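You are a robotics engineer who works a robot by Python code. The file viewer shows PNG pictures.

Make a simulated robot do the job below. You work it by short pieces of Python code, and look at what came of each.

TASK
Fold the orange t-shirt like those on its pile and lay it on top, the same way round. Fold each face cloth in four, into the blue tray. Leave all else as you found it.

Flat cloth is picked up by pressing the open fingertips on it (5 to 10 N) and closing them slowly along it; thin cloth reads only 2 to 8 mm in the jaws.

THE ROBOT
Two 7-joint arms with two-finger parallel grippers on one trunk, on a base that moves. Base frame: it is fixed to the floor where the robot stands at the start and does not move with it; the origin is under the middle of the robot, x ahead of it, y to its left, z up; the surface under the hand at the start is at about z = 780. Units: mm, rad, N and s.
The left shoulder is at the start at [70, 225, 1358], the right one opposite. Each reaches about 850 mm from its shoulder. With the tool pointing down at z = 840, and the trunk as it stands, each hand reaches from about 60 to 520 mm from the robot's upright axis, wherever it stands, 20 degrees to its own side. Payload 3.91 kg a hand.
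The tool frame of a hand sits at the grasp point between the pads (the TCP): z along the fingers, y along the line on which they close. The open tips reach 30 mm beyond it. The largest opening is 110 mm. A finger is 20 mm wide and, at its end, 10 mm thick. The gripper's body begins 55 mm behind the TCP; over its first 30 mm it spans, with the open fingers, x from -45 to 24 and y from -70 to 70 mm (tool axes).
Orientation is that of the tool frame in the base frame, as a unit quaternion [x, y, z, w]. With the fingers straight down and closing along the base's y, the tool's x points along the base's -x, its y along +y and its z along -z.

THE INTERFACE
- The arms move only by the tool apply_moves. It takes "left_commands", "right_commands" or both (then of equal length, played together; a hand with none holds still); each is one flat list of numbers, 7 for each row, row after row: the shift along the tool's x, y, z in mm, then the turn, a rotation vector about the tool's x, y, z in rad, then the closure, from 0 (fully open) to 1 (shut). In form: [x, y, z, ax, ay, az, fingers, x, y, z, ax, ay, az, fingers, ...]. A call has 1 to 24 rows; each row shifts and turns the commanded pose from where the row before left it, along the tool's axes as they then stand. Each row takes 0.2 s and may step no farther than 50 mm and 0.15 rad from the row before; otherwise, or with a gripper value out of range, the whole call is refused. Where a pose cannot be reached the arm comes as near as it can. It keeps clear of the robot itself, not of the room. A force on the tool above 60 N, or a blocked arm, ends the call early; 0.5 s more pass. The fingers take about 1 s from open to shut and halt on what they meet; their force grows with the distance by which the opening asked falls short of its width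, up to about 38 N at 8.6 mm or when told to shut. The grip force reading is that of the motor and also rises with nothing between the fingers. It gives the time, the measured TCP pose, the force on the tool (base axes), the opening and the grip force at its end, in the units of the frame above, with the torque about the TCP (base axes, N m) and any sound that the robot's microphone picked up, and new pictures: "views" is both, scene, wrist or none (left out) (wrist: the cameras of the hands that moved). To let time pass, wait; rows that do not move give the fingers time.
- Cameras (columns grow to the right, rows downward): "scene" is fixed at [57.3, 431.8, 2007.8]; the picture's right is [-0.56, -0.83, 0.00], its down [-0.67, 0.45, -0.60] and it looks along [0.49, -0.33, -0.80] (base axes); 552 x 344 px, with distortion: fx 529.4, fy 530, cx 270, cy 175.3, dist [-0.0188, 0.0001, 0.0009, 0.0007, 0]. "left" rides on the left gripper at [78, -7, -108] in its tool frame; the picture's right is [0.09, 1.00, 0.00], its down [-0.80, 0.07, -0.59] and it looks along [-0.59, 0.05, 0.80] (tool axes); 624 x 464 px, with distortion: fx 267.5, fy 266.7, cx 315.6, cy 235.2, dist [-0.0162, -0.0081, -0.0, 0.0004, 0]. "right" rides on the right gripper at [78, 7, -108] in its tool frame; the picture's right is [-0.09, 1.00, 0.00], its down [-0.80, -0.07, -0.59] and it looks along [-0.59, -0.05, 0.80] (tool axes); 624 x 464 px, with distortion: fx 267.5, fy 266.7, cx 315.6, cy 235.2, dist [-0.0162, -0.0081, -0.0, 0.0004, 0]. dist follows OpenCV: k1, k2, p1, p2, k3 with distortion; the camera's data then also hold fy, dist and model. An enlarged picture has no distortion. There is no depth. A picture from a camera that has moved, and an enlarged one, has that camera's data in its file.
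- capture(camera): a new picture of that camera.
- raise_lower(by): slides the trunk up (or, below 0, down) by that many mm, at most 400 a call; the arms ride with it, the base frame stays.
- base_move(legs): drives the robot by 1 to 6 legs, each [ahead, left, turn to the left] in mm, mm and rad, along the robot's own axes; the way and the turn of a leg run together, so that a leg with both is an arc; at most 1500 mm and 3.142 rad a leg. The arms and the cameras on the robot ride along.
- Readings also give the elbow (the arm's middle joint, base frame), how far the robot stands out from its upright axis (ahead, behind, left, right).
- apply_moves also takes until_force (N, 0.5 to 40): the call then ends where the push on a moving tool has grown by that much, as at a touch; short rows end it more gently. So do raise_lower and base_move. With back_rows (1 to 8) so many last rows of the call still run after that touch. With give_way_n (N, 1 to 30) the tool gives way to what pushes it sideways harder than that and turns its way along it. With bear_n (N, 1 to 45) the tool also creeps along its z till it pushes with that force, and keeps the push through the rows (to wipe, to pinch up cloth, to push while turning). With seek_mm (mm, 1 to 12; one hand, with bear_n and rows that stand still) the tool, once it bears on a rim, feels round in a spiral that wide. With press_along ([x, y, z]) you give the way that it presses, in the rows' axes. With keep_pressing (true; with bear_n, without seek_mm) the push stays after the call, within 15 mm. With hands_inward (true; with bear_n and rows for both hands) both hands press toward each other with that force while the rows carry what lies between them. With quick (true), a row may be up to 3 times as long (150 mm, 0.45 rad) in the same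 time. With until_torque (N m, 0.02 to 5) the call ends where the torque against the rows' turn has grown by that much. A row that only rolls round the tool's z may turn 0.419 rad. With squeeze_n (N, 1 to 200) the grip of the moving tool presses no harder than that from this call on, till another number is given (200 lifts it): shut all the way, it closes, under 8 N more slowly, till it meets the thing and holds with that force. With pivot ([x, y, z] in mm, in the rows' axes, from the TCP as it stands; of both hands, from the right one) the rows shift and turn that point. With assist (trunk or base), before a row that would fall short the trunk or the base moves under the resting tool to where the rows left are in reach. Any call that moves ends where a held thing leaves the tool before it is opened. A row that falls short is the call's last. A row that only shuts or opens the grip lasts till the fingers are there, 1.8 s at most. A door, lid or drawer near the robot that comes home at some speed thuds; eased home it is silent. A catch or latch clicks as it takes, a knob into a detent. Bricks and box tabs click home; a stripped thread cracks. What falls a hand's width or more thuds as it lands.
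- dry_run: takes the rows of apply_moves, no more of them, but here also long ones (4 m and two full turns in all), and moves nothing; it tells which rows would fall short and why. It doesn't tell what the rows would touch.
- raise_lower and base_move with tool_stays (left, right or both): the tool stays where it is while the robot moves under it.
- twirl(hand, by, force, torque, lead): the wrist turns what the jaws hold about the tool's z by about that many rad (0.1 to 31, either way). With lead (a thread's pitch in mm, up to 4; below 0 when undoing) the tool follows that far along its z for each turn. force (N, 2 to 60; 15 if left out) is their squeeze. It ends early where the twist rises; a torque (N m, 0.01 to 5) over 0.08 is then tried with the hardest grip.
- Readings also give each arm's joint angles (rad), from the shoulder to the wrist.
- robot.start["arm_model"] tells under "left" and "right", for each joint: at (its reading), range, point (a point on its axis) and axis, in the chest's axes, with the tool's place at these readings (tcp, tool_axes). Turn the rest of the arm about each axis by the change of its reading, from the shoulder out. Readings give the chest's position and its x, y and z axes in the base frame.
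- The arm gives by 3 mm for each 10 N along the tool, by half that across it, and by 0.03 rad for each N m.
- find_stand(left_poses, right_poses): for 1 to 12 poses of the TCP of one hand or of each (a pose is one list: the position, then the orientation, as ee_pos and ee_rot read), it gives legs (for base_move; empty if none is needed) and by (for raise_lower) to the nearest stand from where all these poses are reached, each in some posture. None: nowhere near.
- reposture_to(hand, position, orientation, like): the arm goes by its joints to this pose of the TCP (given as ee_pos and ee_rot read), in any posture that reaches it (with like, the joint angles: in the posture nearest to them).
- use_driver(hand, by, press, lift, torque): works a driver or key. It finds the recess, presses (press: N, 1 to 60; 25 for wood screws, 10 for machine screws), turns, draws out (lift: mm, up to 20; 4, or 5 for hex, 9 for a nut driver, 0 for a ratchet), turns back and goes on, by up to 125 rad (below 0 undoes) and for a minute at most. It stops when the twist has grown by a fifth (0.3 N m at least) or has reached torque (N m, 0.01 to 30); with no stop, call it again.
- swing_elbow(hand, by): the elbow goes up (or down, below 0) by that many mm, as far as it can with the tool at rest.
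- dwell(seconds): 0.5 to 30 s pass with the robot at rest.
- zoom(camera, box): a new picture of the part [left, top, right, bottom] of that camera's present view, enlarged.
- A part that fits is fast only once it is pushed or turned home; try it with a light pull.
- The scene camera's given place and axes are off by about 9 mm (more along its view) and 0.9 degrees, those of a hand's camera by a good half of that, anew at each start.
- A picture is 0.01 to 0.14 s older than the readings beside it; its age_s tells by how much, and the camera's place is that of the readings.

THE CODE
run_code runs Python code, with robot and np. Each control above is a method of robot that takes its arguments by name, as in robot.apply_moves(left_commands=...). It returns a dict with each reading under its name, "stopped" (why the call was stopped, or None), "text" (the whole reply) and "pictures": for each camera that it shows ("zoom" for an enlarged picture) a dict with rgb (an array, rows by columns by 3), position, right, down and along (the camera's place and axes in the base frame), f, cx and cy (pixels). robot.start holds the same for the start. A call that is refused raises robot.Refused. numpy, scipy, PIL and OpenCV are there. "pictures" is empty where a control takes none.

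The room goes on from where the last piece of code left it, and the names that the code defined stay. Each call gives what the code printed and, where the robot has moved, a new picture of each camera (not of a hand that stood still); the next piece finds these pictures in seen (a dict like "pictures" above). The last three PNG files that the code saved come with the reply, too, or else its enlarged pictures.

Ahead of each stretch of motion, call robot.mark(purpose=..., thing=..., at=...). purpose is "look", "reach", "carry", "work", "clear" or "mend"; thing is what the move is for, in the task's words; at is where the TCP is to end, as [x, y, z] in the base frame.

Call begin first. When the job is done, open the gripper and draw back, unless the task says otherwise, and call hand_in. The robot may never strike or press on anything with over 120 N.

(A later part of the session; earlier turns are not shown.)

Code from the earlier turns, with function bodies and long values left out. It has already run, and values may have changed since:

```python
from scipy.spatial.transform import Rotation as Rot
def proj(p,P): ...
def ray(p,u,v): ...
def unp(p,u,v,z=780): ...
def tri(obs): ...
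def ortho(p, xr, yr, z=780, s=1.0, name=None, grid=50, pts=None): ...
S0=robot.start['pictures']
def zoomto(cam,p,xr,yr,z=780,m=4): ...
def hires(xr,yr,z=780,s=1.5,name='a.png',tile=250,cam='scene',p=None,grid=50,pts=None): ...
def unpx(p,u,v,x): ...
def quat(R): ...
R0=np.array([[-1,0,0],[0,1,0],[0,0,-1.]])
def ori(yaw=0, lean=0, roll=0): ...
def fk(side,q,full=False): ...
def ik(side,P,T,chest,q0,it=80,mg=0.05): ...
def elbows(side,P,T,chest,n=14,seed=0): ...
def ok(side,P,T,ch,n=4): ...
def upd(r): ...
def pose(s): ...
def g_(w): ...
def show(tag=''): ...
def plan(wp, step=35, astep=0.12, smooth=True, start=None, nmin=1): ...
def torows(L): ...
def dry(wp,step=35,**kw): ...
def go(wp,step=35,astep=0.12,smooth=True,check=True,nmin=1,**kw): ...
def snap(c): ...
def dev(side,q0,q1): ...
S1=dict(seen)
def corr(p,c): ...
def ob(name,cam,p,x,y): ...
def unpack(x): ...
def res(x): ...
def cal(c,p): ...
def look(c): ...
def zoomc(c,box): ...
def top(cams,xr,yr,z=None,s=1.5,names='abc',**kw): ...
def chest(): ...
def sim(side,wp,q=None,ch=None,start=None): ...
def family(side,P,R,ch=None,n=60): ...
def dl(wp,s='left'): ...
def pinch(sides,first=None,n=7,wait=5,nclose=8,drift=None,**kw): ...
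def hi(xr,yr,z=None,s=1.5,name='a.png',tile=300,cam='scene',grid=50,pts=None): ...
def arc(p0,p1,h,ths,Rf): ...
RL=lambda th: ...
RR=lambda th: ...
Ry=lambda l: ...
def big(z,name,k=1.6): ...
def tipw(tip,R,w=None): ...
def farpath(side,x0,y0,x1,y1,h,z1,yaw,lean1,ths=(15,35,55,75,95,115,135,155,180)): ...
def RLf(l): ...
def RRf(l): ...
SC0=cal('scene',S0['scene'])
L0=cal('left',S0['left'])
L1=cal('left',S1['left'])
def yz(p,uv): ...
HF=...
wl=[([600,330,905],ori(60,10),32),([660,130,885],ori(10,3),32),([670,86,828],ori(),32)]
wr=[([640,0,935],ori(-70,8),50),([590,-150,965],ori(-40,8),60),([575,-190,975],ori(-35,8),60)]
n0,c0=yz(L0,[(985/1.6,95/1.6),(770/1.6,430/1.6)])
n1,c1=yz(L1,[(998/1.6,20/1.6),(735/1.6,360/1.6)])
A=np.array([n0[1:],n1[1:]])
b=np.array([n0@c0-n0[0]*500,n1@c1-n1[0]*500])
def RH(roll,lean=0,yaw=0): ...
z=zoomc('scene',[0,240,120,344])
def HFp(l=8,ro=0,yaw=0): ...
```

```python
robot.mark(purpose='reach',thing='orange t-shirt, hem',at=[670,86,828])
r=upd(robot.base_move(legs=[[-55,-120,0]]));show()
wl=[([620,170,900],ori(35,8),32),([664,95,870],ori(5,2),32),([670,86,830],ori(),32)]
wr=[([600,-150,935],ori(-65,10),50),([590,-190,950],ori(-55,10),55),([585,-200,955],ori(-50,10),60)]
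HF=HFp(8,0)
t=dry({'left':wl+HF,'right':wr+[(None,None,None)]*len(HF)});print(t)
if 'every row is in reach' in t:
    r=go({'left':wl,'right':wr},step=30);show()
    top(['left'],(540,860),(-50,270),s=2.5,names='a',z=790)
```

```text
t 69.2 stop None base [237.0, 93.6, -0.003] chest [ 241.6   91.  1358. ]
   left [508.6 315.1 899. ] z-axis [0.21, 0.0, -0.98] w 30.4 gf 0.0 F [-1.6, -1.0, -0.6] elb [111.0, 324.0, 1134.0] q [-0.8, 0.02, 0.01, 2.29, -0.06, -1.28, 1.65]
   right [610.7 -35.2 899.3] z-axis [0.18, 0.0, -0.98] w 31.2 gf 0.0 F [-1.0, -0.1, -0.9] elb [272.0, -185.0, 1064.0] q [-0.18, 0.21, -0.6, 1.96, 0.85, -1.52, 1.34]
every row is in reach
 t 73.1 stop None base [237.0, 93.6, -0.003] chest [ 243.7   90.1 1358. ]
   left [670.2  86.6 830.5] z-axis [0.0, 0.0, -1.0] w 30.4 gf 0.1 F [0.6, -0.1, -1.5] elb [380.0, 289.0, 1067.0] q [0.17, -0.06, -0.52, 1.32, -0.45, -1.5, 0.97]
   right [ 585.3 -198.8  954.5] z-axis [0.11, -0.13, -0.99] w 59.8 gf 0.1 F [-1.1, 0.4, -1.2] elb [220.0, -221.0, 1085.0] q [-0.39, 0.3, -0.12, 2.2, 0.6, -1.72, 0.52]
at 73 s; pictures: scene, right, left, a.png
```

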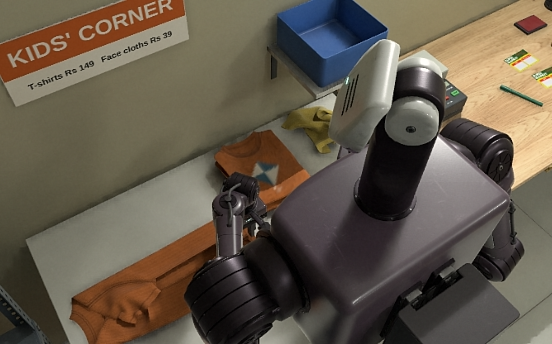

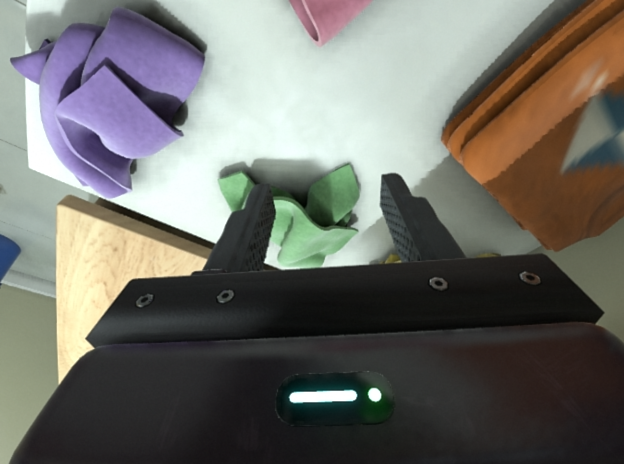

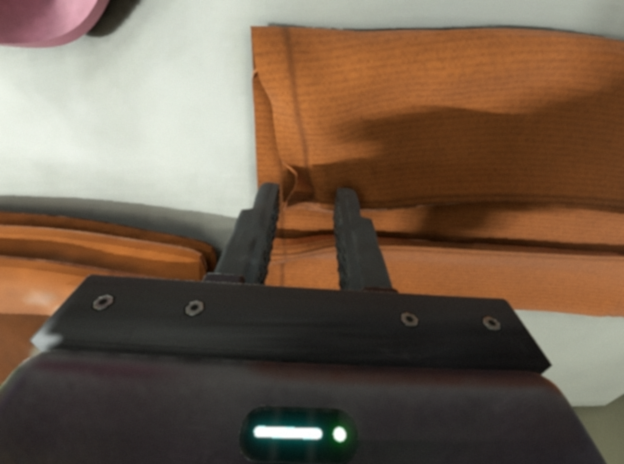

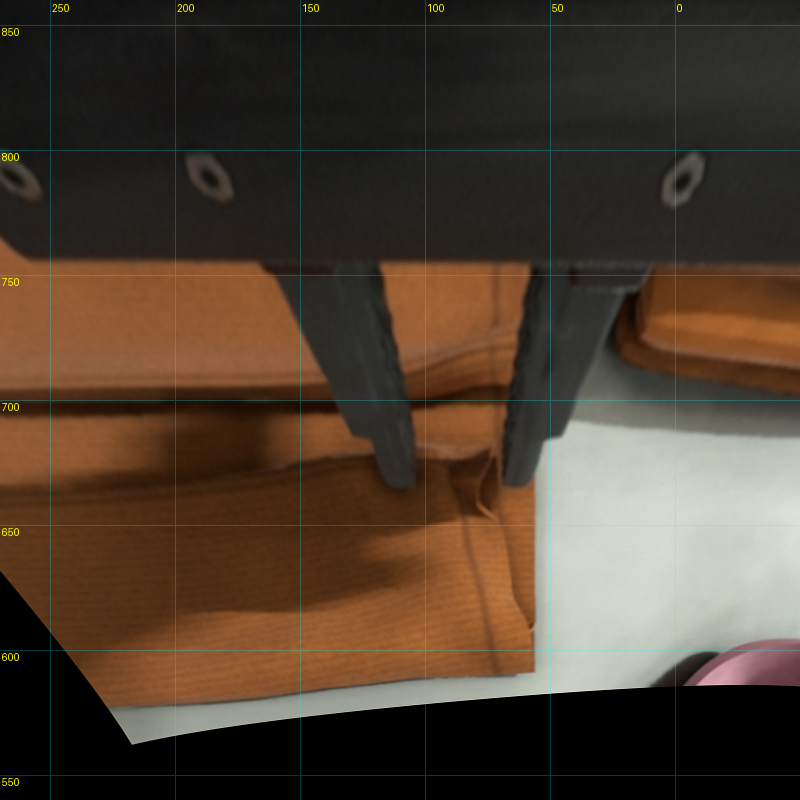

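```python
robot.mark(purpose='reach',thing='orange t-shirt, hem',at=[666,108,814])
r=pinch(['left'],first={'left':[-4,9,-10]},drift={'left':[0,14,0]},wait=4,nclose=5,n=7);show()
big(zoomc('left',[200,100,420,300]),'a.png',1.2)
hi((500,900),(-50,620),name='c.png',tile=350,z=790)
```

```text
t 75.7 stop None base [237.0, 93.6, -0.003] chest [ 242.7   89.8 1358. ]
   left [666.8 107.4 813.9] z-axis [0.0, -0.0, -1.0] w 3.4 gf 34.5 F [-0.5, -4.8, 6.8] elb [373.0, 301.0, 1064.0] q [0.15, -0.02, -0.5, 1.32, -0.46, -1.44, 0.95]
   right [ 585.1 -199.1  955. ] z-axis [0.11, -0.13, -0.99] w 59.8 gf 0.0 F [-0.6, -0.3, -1.5] elb [220.0, -220.0, 1084.0] q [-0.38, 0.3, -0.11, 2.2, 0.6, -1.72, 0.51]
at 76 s; pictures: scene, left, a.png, c.png
```

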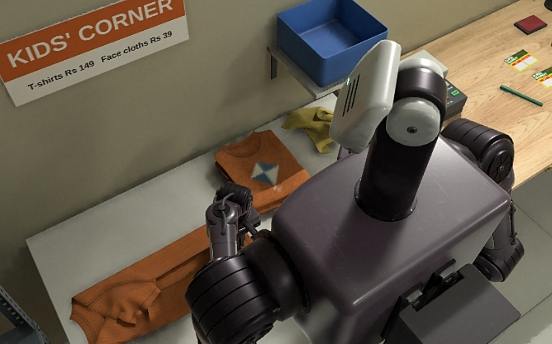

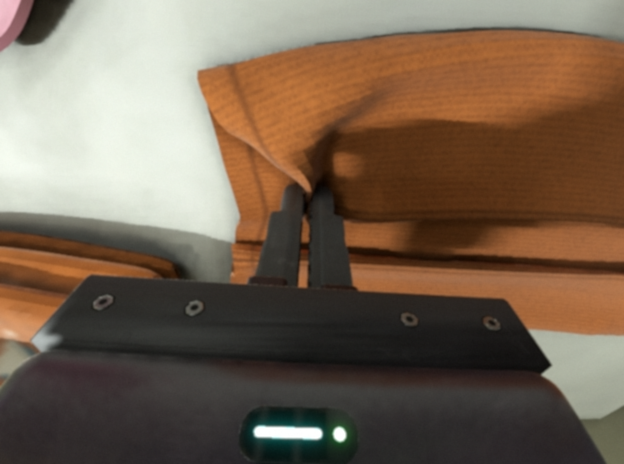

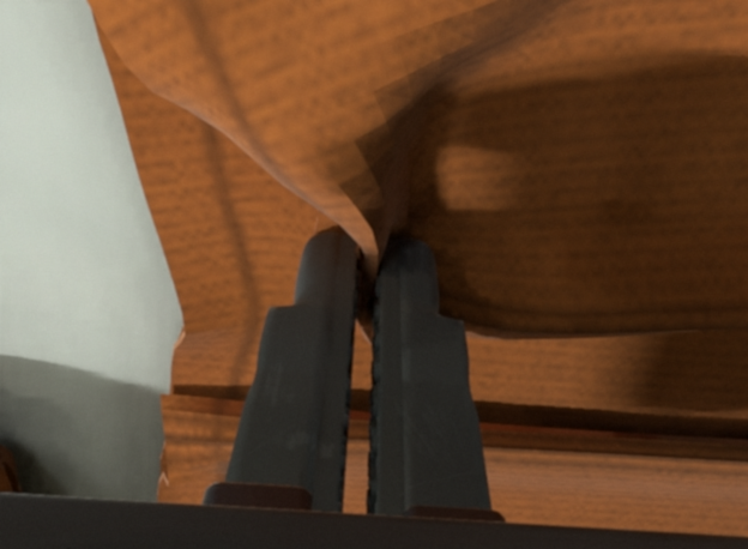

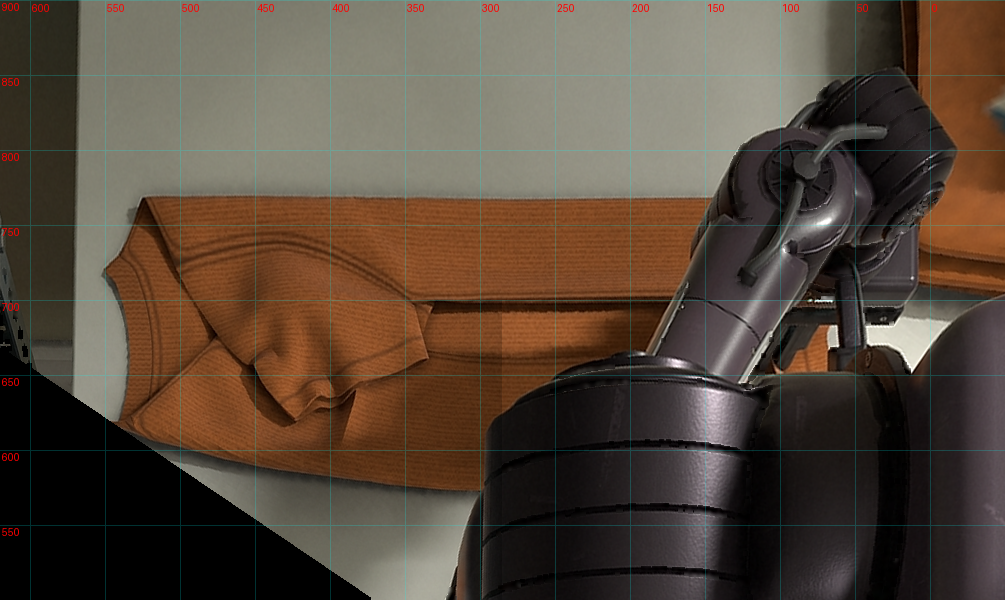

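```python
robot.mark(purpose='work',thing='orange t-shirt, fold in half',at=[667,485,848])
HF=[tipw([667,110,805],RH(0)),tipw([667,128,838],RH(0,4)),tipw([667,180,865],RH(0,8)),tipw([667,260,878],RH(0,8)),tipw([667,350,873],RH(0,8)),tipw([667,430,848],RH(0,4)),tipw([667,482,820],RH(0))]
r=go({'left':HF[:3]},step=15);show()
hi((500,900),(-50,620),name='c.png',tile=350,z=790)
```

```text
t 77.9 stop None base [237.0, 93.6, -0.003] chest [ 243.4   90.5 1358. ]
   left [662.1 182.5 890.6] z-axis [0.14, 0.01, -0.99] w 3.4 gf 34.3 F [0.0, -0.8, -3.4] elb [315.0, 332.0, 1058.0] q [-0.05, 0.07, -0.32, 1.77, -0.54, -1.56, 0.87]
   right [ 585.5 -198.6  955.1] z-axis [0.11, -0.13, -0.99] w 59.8 gf 0.1 F [-0.8, 1.3, -1.3] elb [220.0, -220.0, 1084.0] q [-0.38, 0.3, -0.11, 2.2, 0.6, -1.72, 0.51]
at 78 s; pictures: scene, left, c.png
```

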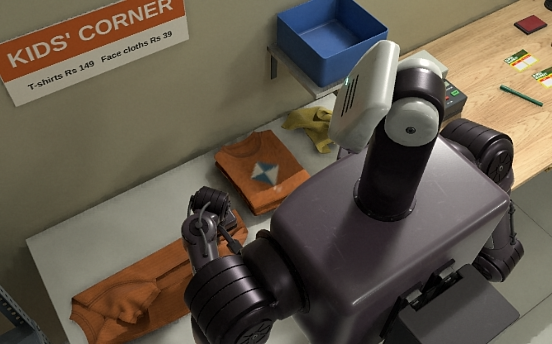

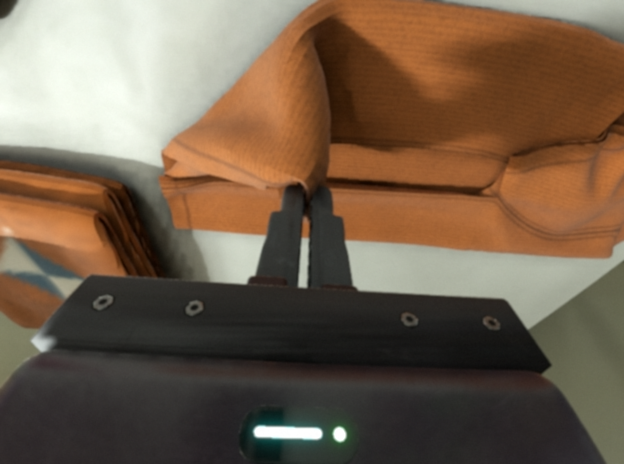

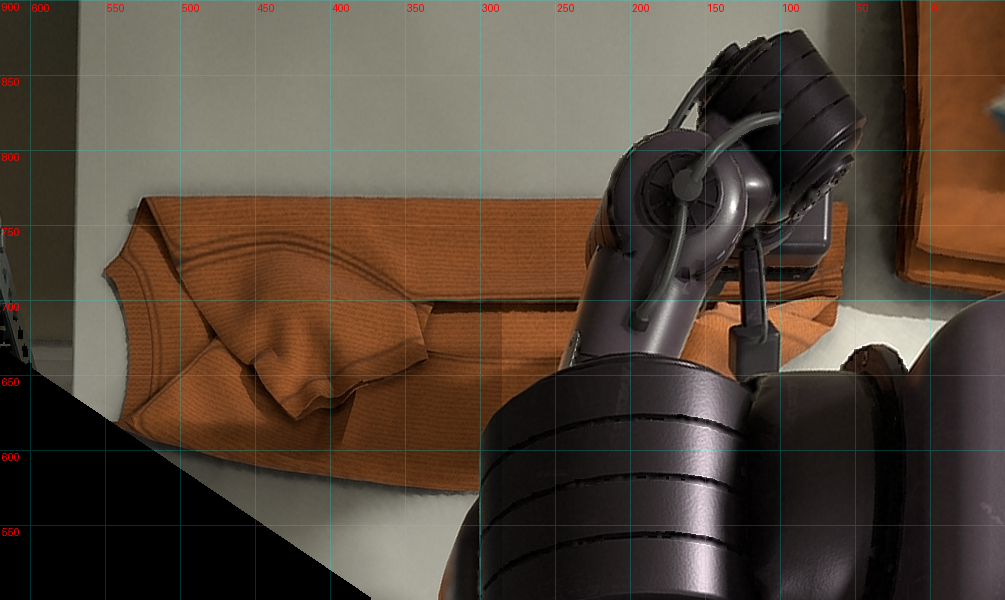

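```python
robot.mark(purpose='mend',thing='orange t-shirt, hem',at=[660,90,832])
r=go({'left':[tipw([662,128,838],RH(0,4)),tipw([656,104,805],RH(0)),tipw([655,103,790],RH(0)),tipw([655,100,789],RH(0),6),tipw([655,90,789],RH(0),32),tipw([658,86,806],RH(2.5),34)]},step=10);show()
top(['left'],(540,860),(-50,270),s=2.5,names='a',z=788)
big(zoomc('left',[180,10,440,300]),'b.png',1.4)
```

```text
t 81.4 stop None base [237.0, 93.6, -0.003] chest [ 243.5   90.1 1358. ]
   left [657.8  83.9 836. ] z-axis [0.0, 0.04, -1.0] w 34.1 gf 0.1 F [-2.7, -1.3, -2.6] elb [373.0, 292.0, 1065.0] q [0.15, -0.04, -0.57, 1.37, -0.39, -1.54, 0.97]
   right [ 585.3 -198.9  955. ] z-axis [0.11, -0.13, -0.99] w 59.8 gf 0.1 F [-1.1, 1.1, -1.4] elb [220.0, -220.0, 1085.0] q [-0.39, 0.3, -0.11, 2.2, 0.6, -1.72, 0.51]
at 81 s; pictures: scene, left, a.png, b.png
```

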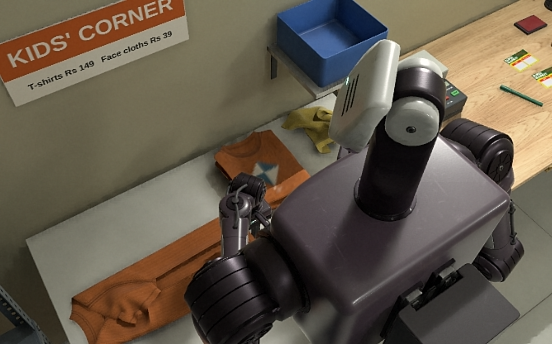

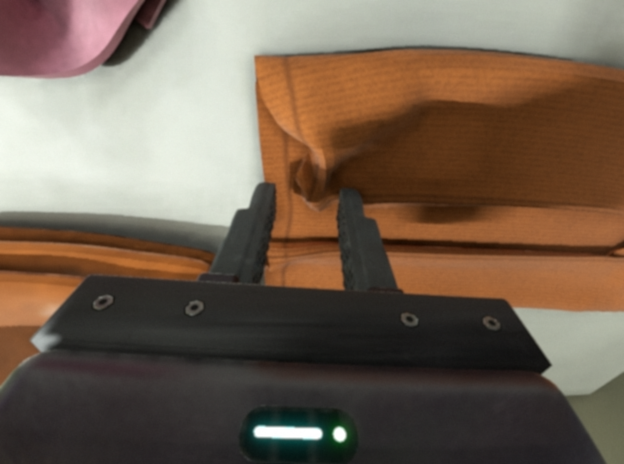

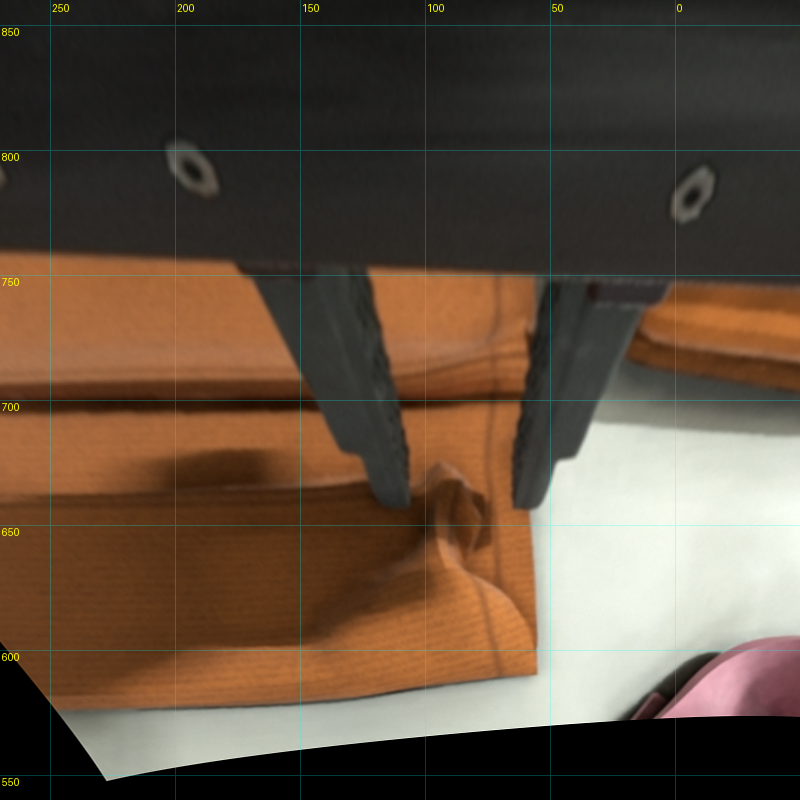

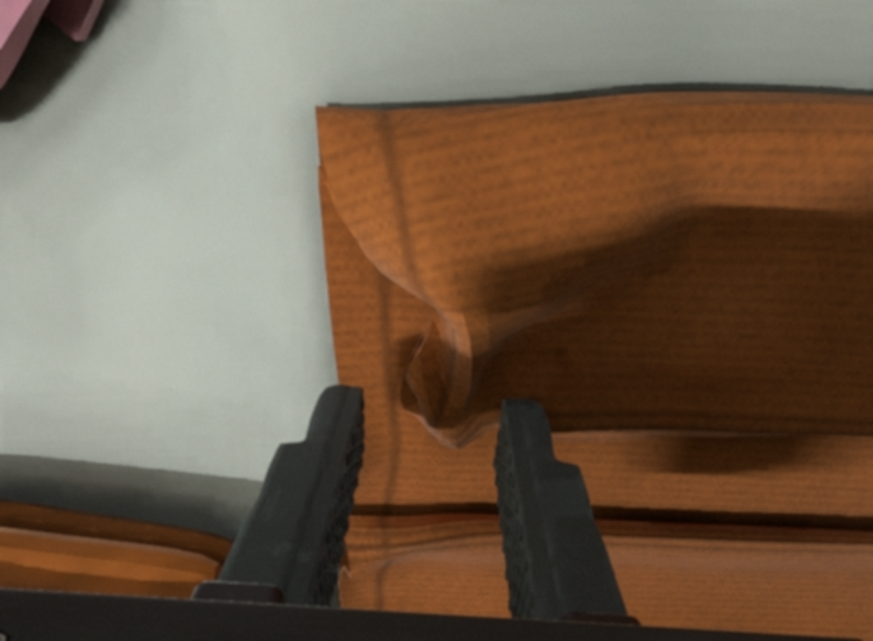

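```python
robot.mark(purpose='mend',thing='orange t-shirt, hem',at=[673,104,812])
r=go({'left':[tipw([673,88,792],RH(1),34)]},step=12)
r=pinch(['left'],first={'left':[0,0,-5]},drift={'left':[0,16,0]},wait=4,nclose=5,n=7);show()
big(zoomc('left',[180,10,440,300]),'a.png',1.2)
robot.mark(purpose='work',thing='orange t-shirt, fold in half',at=[673,485,848])
HF=[tipw([673,108,805],RH(0)),tipw([673,126,838],RH(0,4)),tipw([673,180,865],RH(0,8)),tipw([673,260,878],RH(0,8)),tipw([673,350,873],RH(0,8)),tipw([673,430,848],RH(0,4)),tipw([673,482,820],RH(0))]
r=go({'left':HF[:2]},step=15);show()
```

```text
t 84.8 stop None base [237.0, 93.6, -0.003] chest [ 242.7   89.8 1358. ]
   left [673.9 102.  813.1] z-axis [0.0, 0.02, -1.0] w 6.5 gf 13.8 F [-0.8, -4.7, 7.1] elb [382.0, 296.0, 1067.0] q [0.18, -0.03, -0.52, 1.28, -0.4, -1.45, 0.92]
   right [ 585.1 -199.1  955.1] z-axis [0.11, -0.13, -0.99] w 59.8 gf 0.0 F [-1.2, 1.2, -1.3] elb [220.0, -220.0, 1084.0] q [-0.38, 0.3, -0.11, 2.2, 0.6, -1.72, 0.51]
 t 86.3 stop None base [237.0, 93.6, -0.003] chest [ 243.5   90.5 1358. ]
   left [670.2 128.4 864.7] z-axis [0.07, 0.01, -1.0] w 6.2 gf 13.1 F [-0.8, -0.8, -2.2] elb [350.9, 310.0, 1060.0] q [0.07, 0.01, -0.44, 1.56, -0.45, -1.56, 0.9]
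   right [ 585.4 -198.7  955.1] z-axis [0.11, -0.13, -0.99] w 59.8 gf 0.1 F [-1.2, 1.3, -1.0] elb [220.0, -220.0, 1085.0] q [-0.39, 0.3, -0.11, 2.2, 0.6, -1.72, 0.51]
at 86 s; pictures: scene, left, a.png
```

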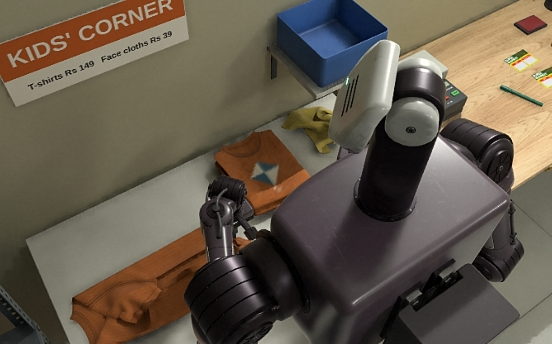

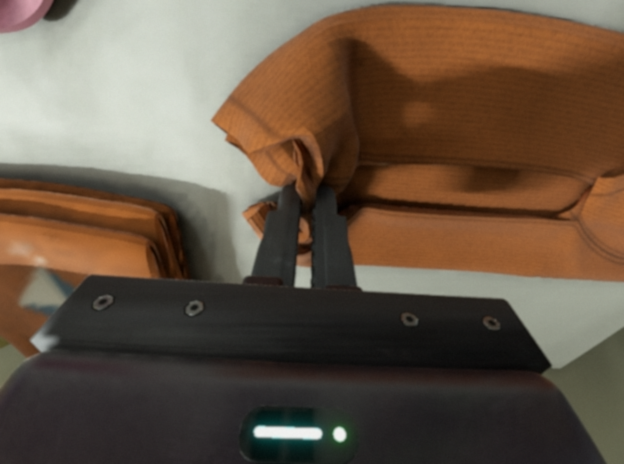

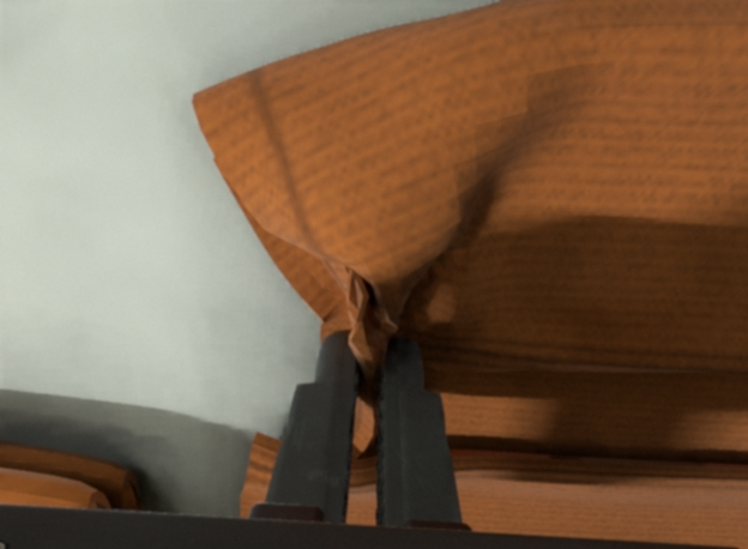

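```python
r=go({'left':[tipw([673,165,890],RH(0,8)),tipw([673,230,935],RH(0,12)),tipw([673,310,950],RH(0,12))]},step=20);show()
hi((500,900),(-50,620),name='c.png',tile=350,z=790)
```

```text
Traceback (most recent call last):
  File "code54", line 2, in <module>
    r=go({'left':[tipw([673,165,890],RH(0,8)),tipw([673,230,935],RH(0,12)),tipw([673,310,950],RH(0,12))]},step=20);show()
  File "code9", line 49, in go
    if 'every row is in reach' not in t: raise RuntimeError('dry run: '+t)
                                         ^^^^^^^^^^^^^^^^^^^^^^^^^^^^^^^^^
RuntimeError: dry run: left hand would fall short: row 11, 12 (row 11: the arm would meet the robot's body; short by 8.0 mm and 0.0 rad; another posture of the arm reaches the last pose; with assist the robot looks for a place from which the rows are in reach)
at 86 s; pictures: scene
```

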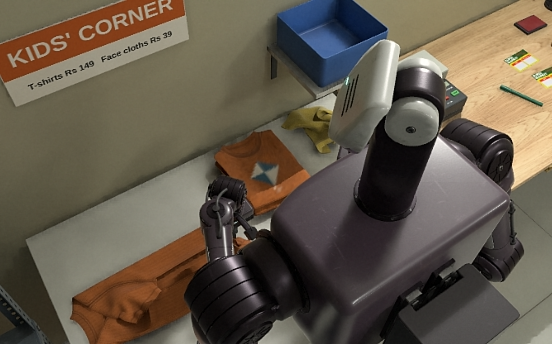

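```python
r=go({'left':[tipw([673,165,890],RH(0,10)),tipw([673,230,932],RH(0,16)),tipw([673,310,945],RH(0,19))]},step=20);show()
hi((500,900),(-50,620),name='c.png',tile=350,z=790)
```

```text
t 89.8 stop None base [237.0, 93.6, -0.003] chest [ 243.   91. 1358.]
   left [663.3 309.9 971.7] z-axis [0.33, -0.01, -0.95] w 6.2 gf 12.8 F [0.2, -2.4, -1.1] elb [262.0, 291.0, 1063.0] q [-0.23, -0.1, 0.16, 2.13, -0.6, -1.55, 0.42]
   right [ 585.4 -198.3  955.2] z-axis [0.11, -0.13, -0.99] w 59.8 gf 0.0 F [-1.0, 1.5, -0.7] elb [220.0, -220.0, 1084.0] q [-0.38, 0.3, -0.11, 2.2, 0.6, -1.72, 0.51]
at 90 s; pictures: scene, left, c.png
```

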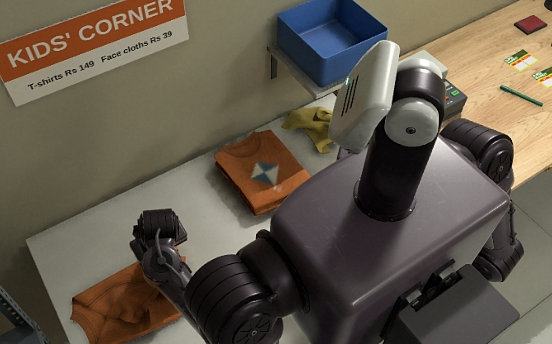

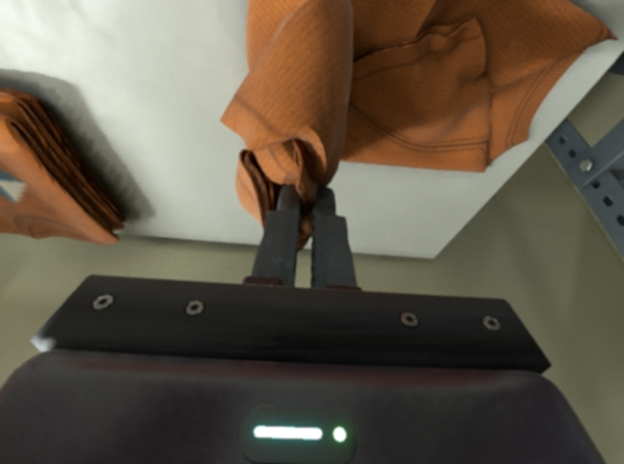

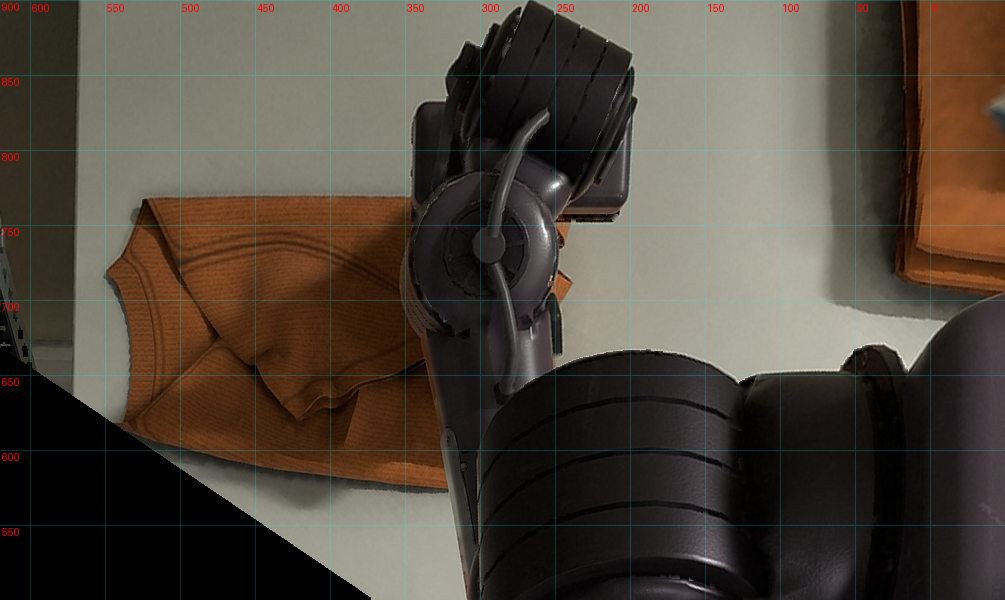

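```python
r=go({'left':[tipw([674,385,922],RH(0,15)),tipw([675,445,875],RH(0,8)),tipw([675,478,825],RH(-4,2))]},step=18);show()
hi((500,900),(150,620),name='c.png',tile=350,z=800,s=2)
top(['left'],(520,860),(240,600),s=2.4,names='a',z=800)
```

```text
t 96.5 stop None base [237.0, 93.6, -0.003] chest [ 243.8   92.1 1358. ]
   left [673.8 480.9 854.3] z-axis [0.04, -0.07, -1.0] w 6.2 gf 13.5 F [-0.4, -2.1, -1.3] elb [357.0, 318.0, 1061.0] q [0.1, -0.03, 0.62, 1.52, -0.45, -1.58, -0.16]
   right [ 585.5 -197.6  955.4] z-axis [0.11, -0.13, -0.99] w 59.8 gf 0.1 F [-1.0, 1.5, -1.0] elb [220.0, -220.0, 1085.0] q [-0.39, 0.3, -0.11, 2.2, 0.6, -1.72, 0.51]
at 97 s; pictures: scene, left, c.png, a.png
```

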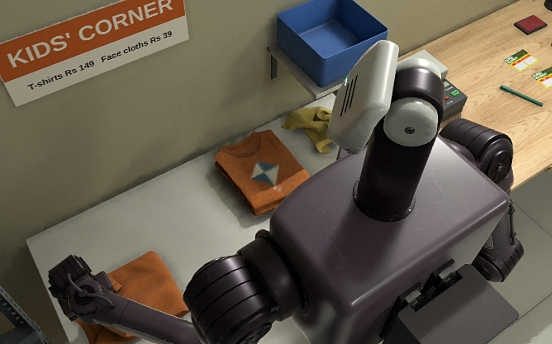

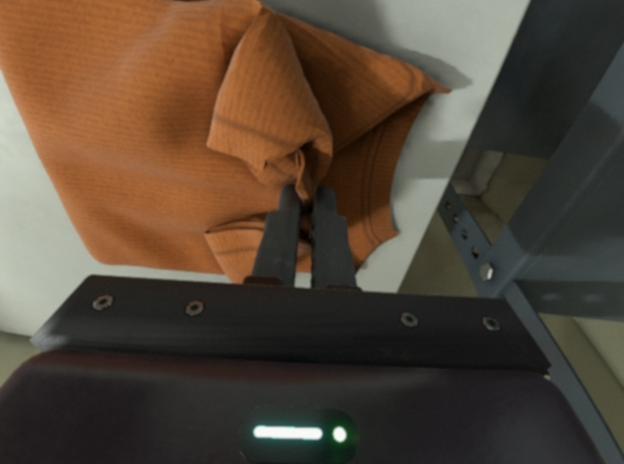

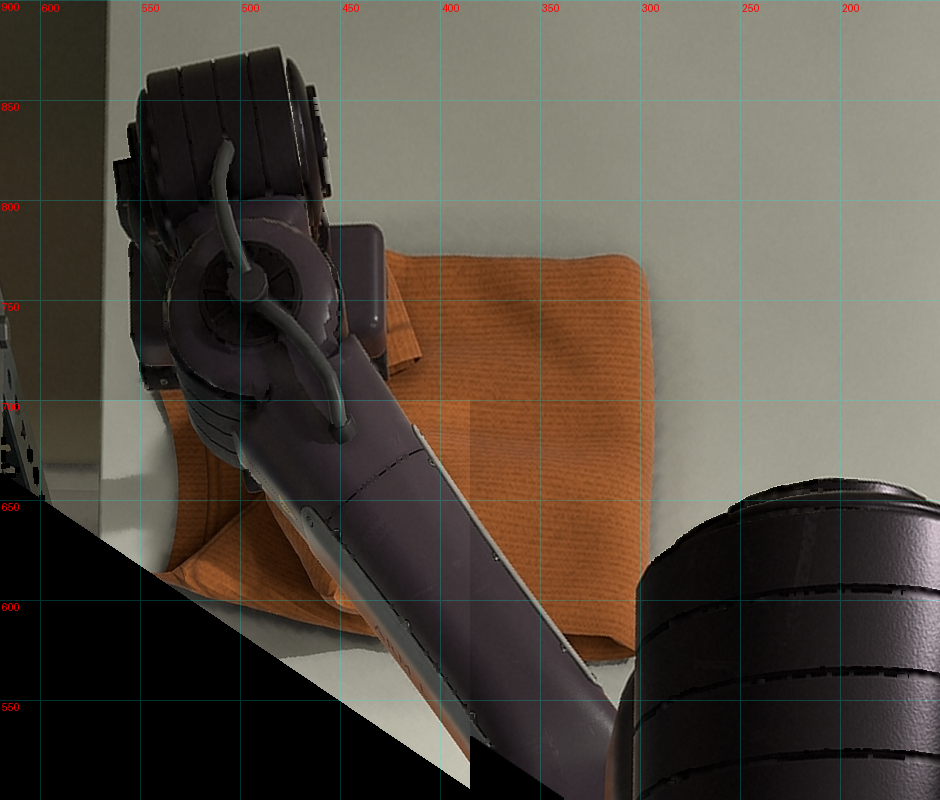

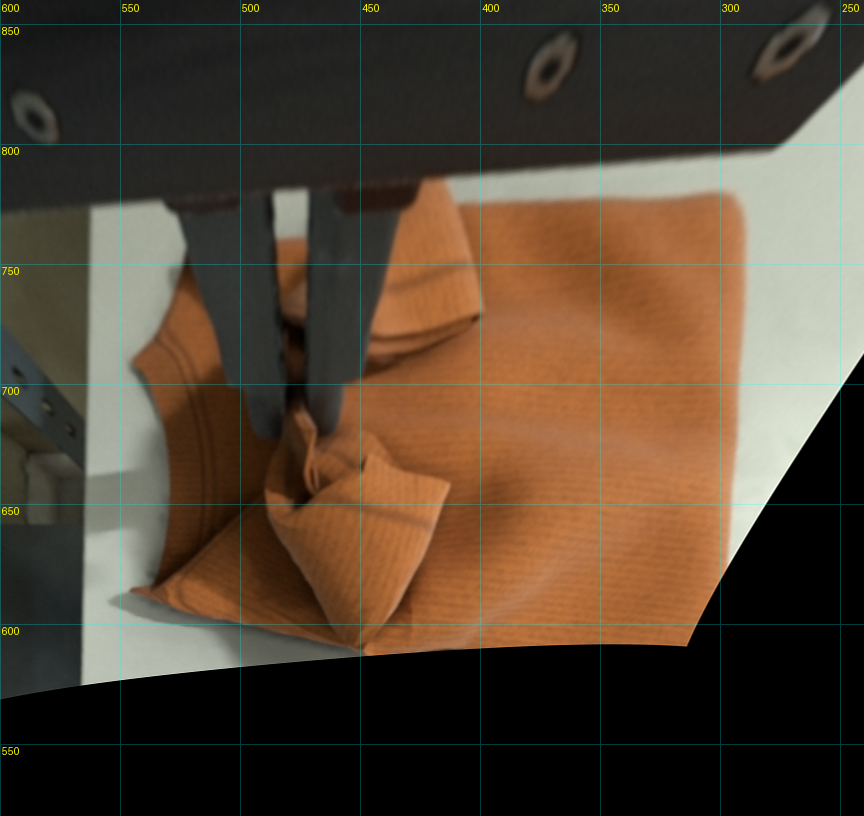

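```python
r=go({'left':[tipw([676,496,818],RH(0,0))]},step=10)
robot.mark(purpose='clear',thing='orange t-shirt',at=[685,385,905])
r=go({'left':[tipw([676,497,817],RH(0,0),8),tipw([676,500,817],RH(4,0),28),tipw([676,512,820],RH(8,0),30),tipw([678,505,870],RH(5,6,15),45),tipw([684,440,885],RH(0,6,55),70),tipw([688,378,870],RH(0,0,90),80)]},step=18,astep=.13);show()
hi((500,900),(150,620),name='c.png',tile=350,z=805,s=2)
top(['left'],(520,860),(240,600),s=2.4,names='a',z=805)
```

```text
t 102.5 stop None base [237.0, 93.6, -0.003] chest [ 243.9   91.2 1358. ]
   left [687.6 377.6 899.1] z-axis [-0.01, 0.01, -1.0] w 78.3 gf 0.0 F [-0.5, -0.9, -2.3] elb [334.0, 337.0, 1059.0] q [0.01, 0.07, 0.04, 1.7, 0.38, -1.73, 1.16]
   right [ 585.7 -198.2  955.1] z-axis [0.11, -0.13, -0.99] w 59.8 gf 0.1 F [-1.1, 1.1, -0.6] elb [220.0, -220.0, 1085.0] q [-0.39, 0.3, -0.11, 2.2, 0.6, -1.72, 0.51]
at 103 s; pictures: scene, left, c.png, a.png
```

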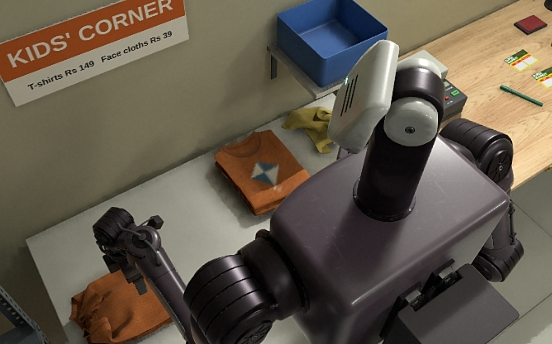

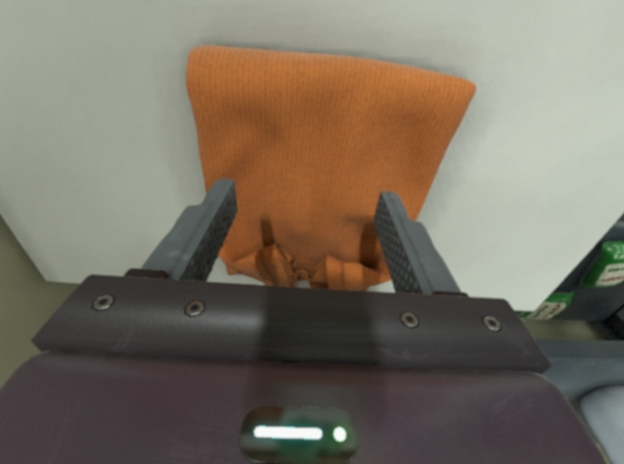

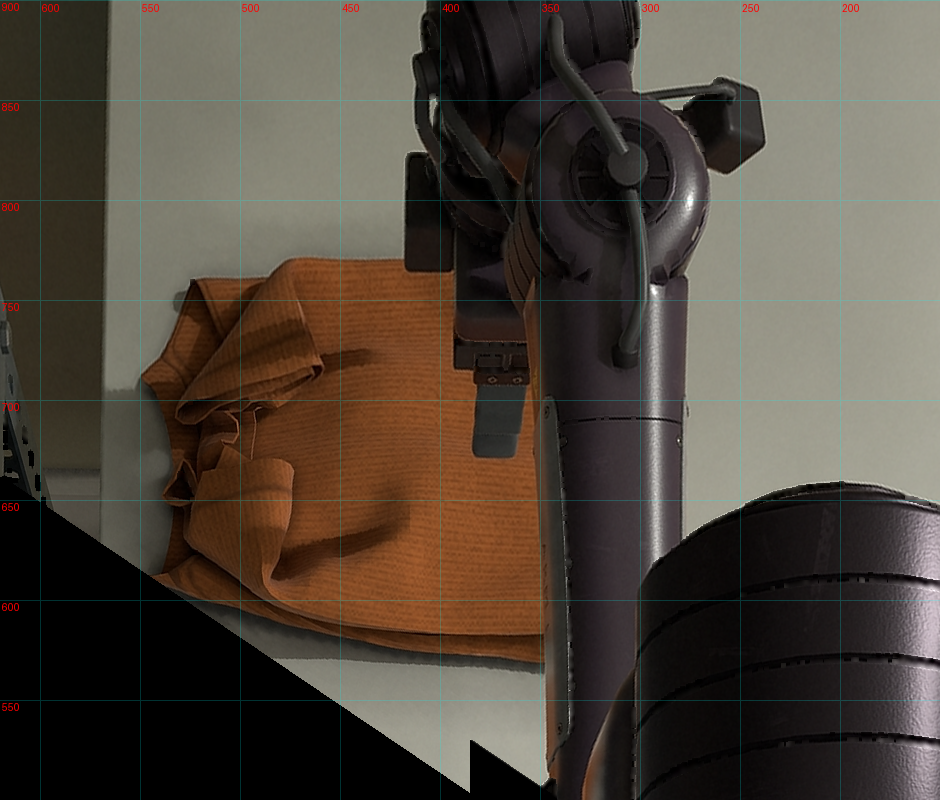

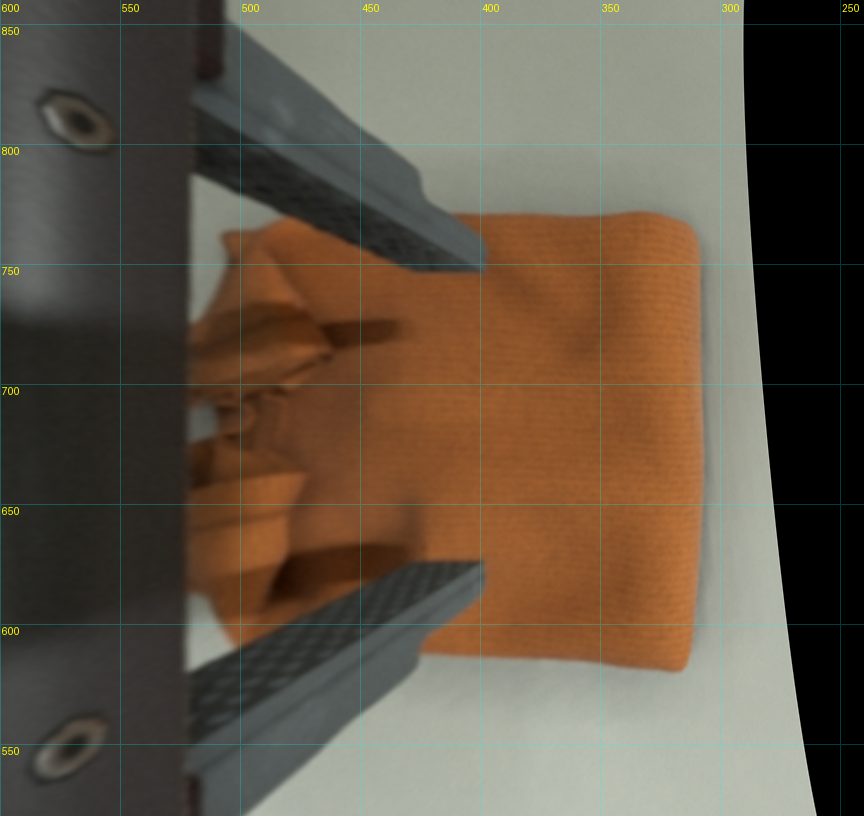

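```python
robot.mark(purpose='work',thing='orange t-shirt, smooth the hem corners',at=[680,535,832])
R9=ori(90)
r=go({'left':[tipw([690,420,840],R9,25),tipw([691,445,808],R9,13),tipw([691,455,801],R9,13),tipw([690,468,800],R9,30),tipw([686,488,800],R9,70),tipw([681,512,800],R9,110),tipw([680,535,801],R9,110),tipw([680,535,830],R9,110)]},step=8);show()
robot.mark(purpose='reach',thing='orange t-shirt, fold end',at=[676,400,900])
r=go({'left':[tipw([680,500,875],ori(90,0),100),tipw([678,420,890],ori(75,5),90)]},step=25);show()
hi((500,900),(150,620),name='c.png',tile=350,z=803,s=2)
top(['left'],(520,860),(240,600),s=2.4,names='a',z=803)
```

```text
t 108.9 stop None base [237.0, 93.6, -0.003] chest [ 243.5   91.9 1358. ]
   left [680.6 534.9 859.4] z-axis [0.0, -0.0, -1.0] w 110.0 gf 0.1 F [-1.5, -1.5, -1.2] elb [371.0, 349.0, 1065.0] q [0.14, 0.08, 0.5, 1.42, 0.22, -1.58, 0.84]
   right [ 585.3 -197.7  955.4] z-axis [0.11, -0.13, -0.99] w 59.8 gf 0.0 F [-1.0, 1.0, -0.5] elb [220.0, -220.0, 1085.0] q [-0.39, 0.3, -0.11, 2.2, 0.6, -1.72, 0.51]
 t 110.6 stop None base [237.0, 93.6, -0.003] chest [ 243.3   91.2 1358. ]
   left [677.9 417.3 920.5] z-axis [0.02, 0.08, -1.0] w 90.2 gf 0.1 F [0.8, -3.3, -2.3] elb [320.0, 353.0, 1060.0] q [-0.04, 0.12, 0.11, 1.79, 0.24, -1.74, 0.97]
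   right [ 585.4 -198.2  955.2] z-axis [0.11, -0.13, -0.99] w 59.8 gf 0.1 F [-1.2, 1.4, -0.8] elb [220.0, -220.0, 1085.0] q [-0.39, 0.3, -0.11, 2.2, 0.6, -1.72, 0.51]
at 111 s; pictures: scene, left, c.png, a.png
```

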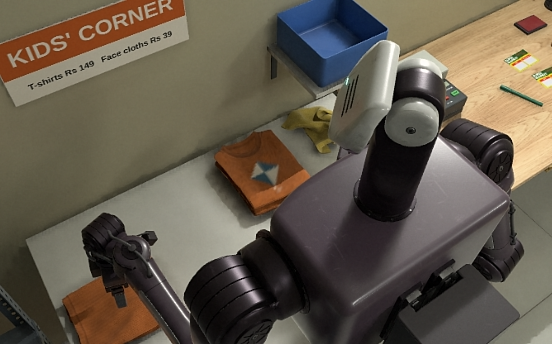

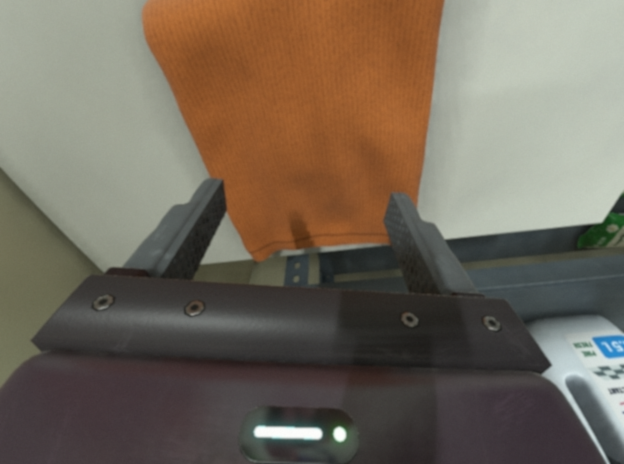

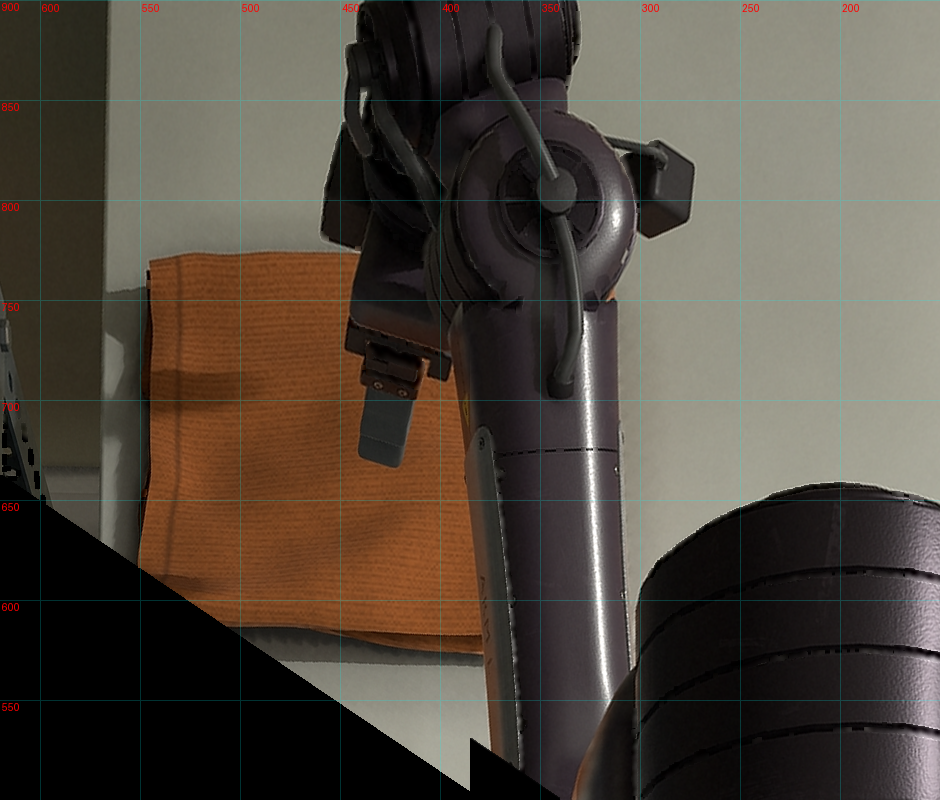

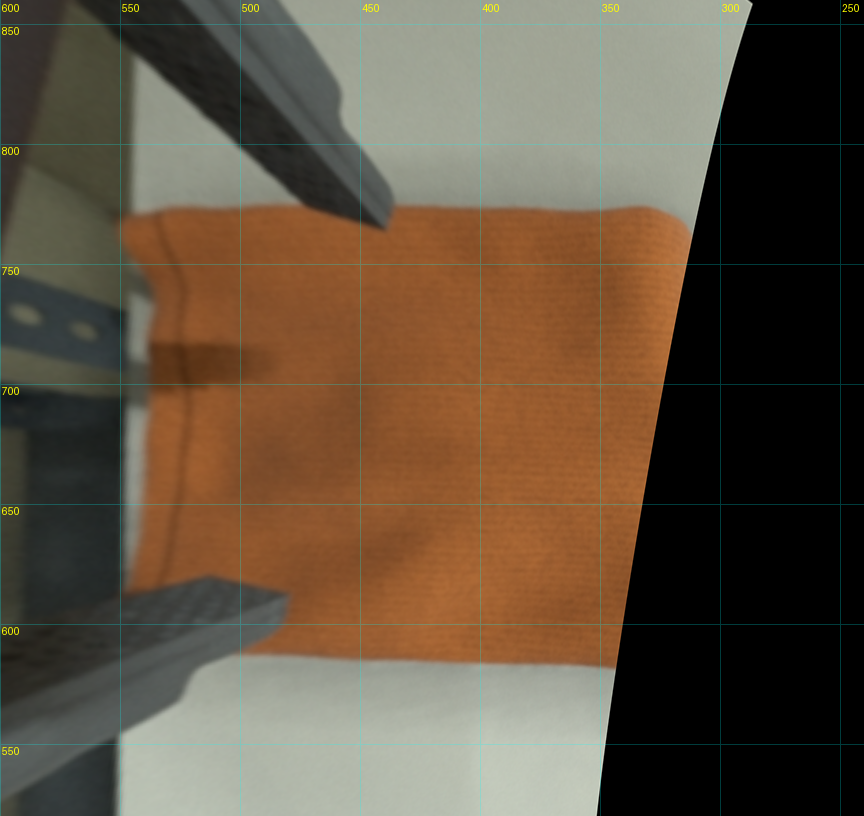

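```python
robot.mark(purpose='reach',thing='orange t-shirt, fold end',at=[676,326,822])
r=go({'left':[tipw([677,360,880],RH(2,6,45),60),tipw([676,328,840],RH(5,0,5),52),tipw([676,326,812],RH(5,0,0),52)]},step=22);show()
top(['left'],(540,820),(200,480),s=2.8,names='a',z=795)
```

```text
t 113.4 stop None base [237.0, 93.6, -0.003] chest [ 243.4   91.3 1358. ]
   left [675.7 323.9 841.9] z-axis [0.0, 0.09, -1.0] w 51.0 gf 0.0 F [-0.7, -0.9, -0.2] elb [317.0, 345.0, 1059.0] q [-0.05, 0.1, -0.06, 1.61, -0.23, -1.56, 0.3]
   right [ 585.4 -198.1  955.3] z-axis [0.11, -0.13, -0.99] w 59.8 gf 0.0 F [-1.5, 1.6, -0.8] elb [220.0, -220.0, 1085.0] q [-0.39, 0.3, -0.11, 2.2, 0.6, -1.72, 0.51]
at 113 s; pictures: scene, left, a.png
```

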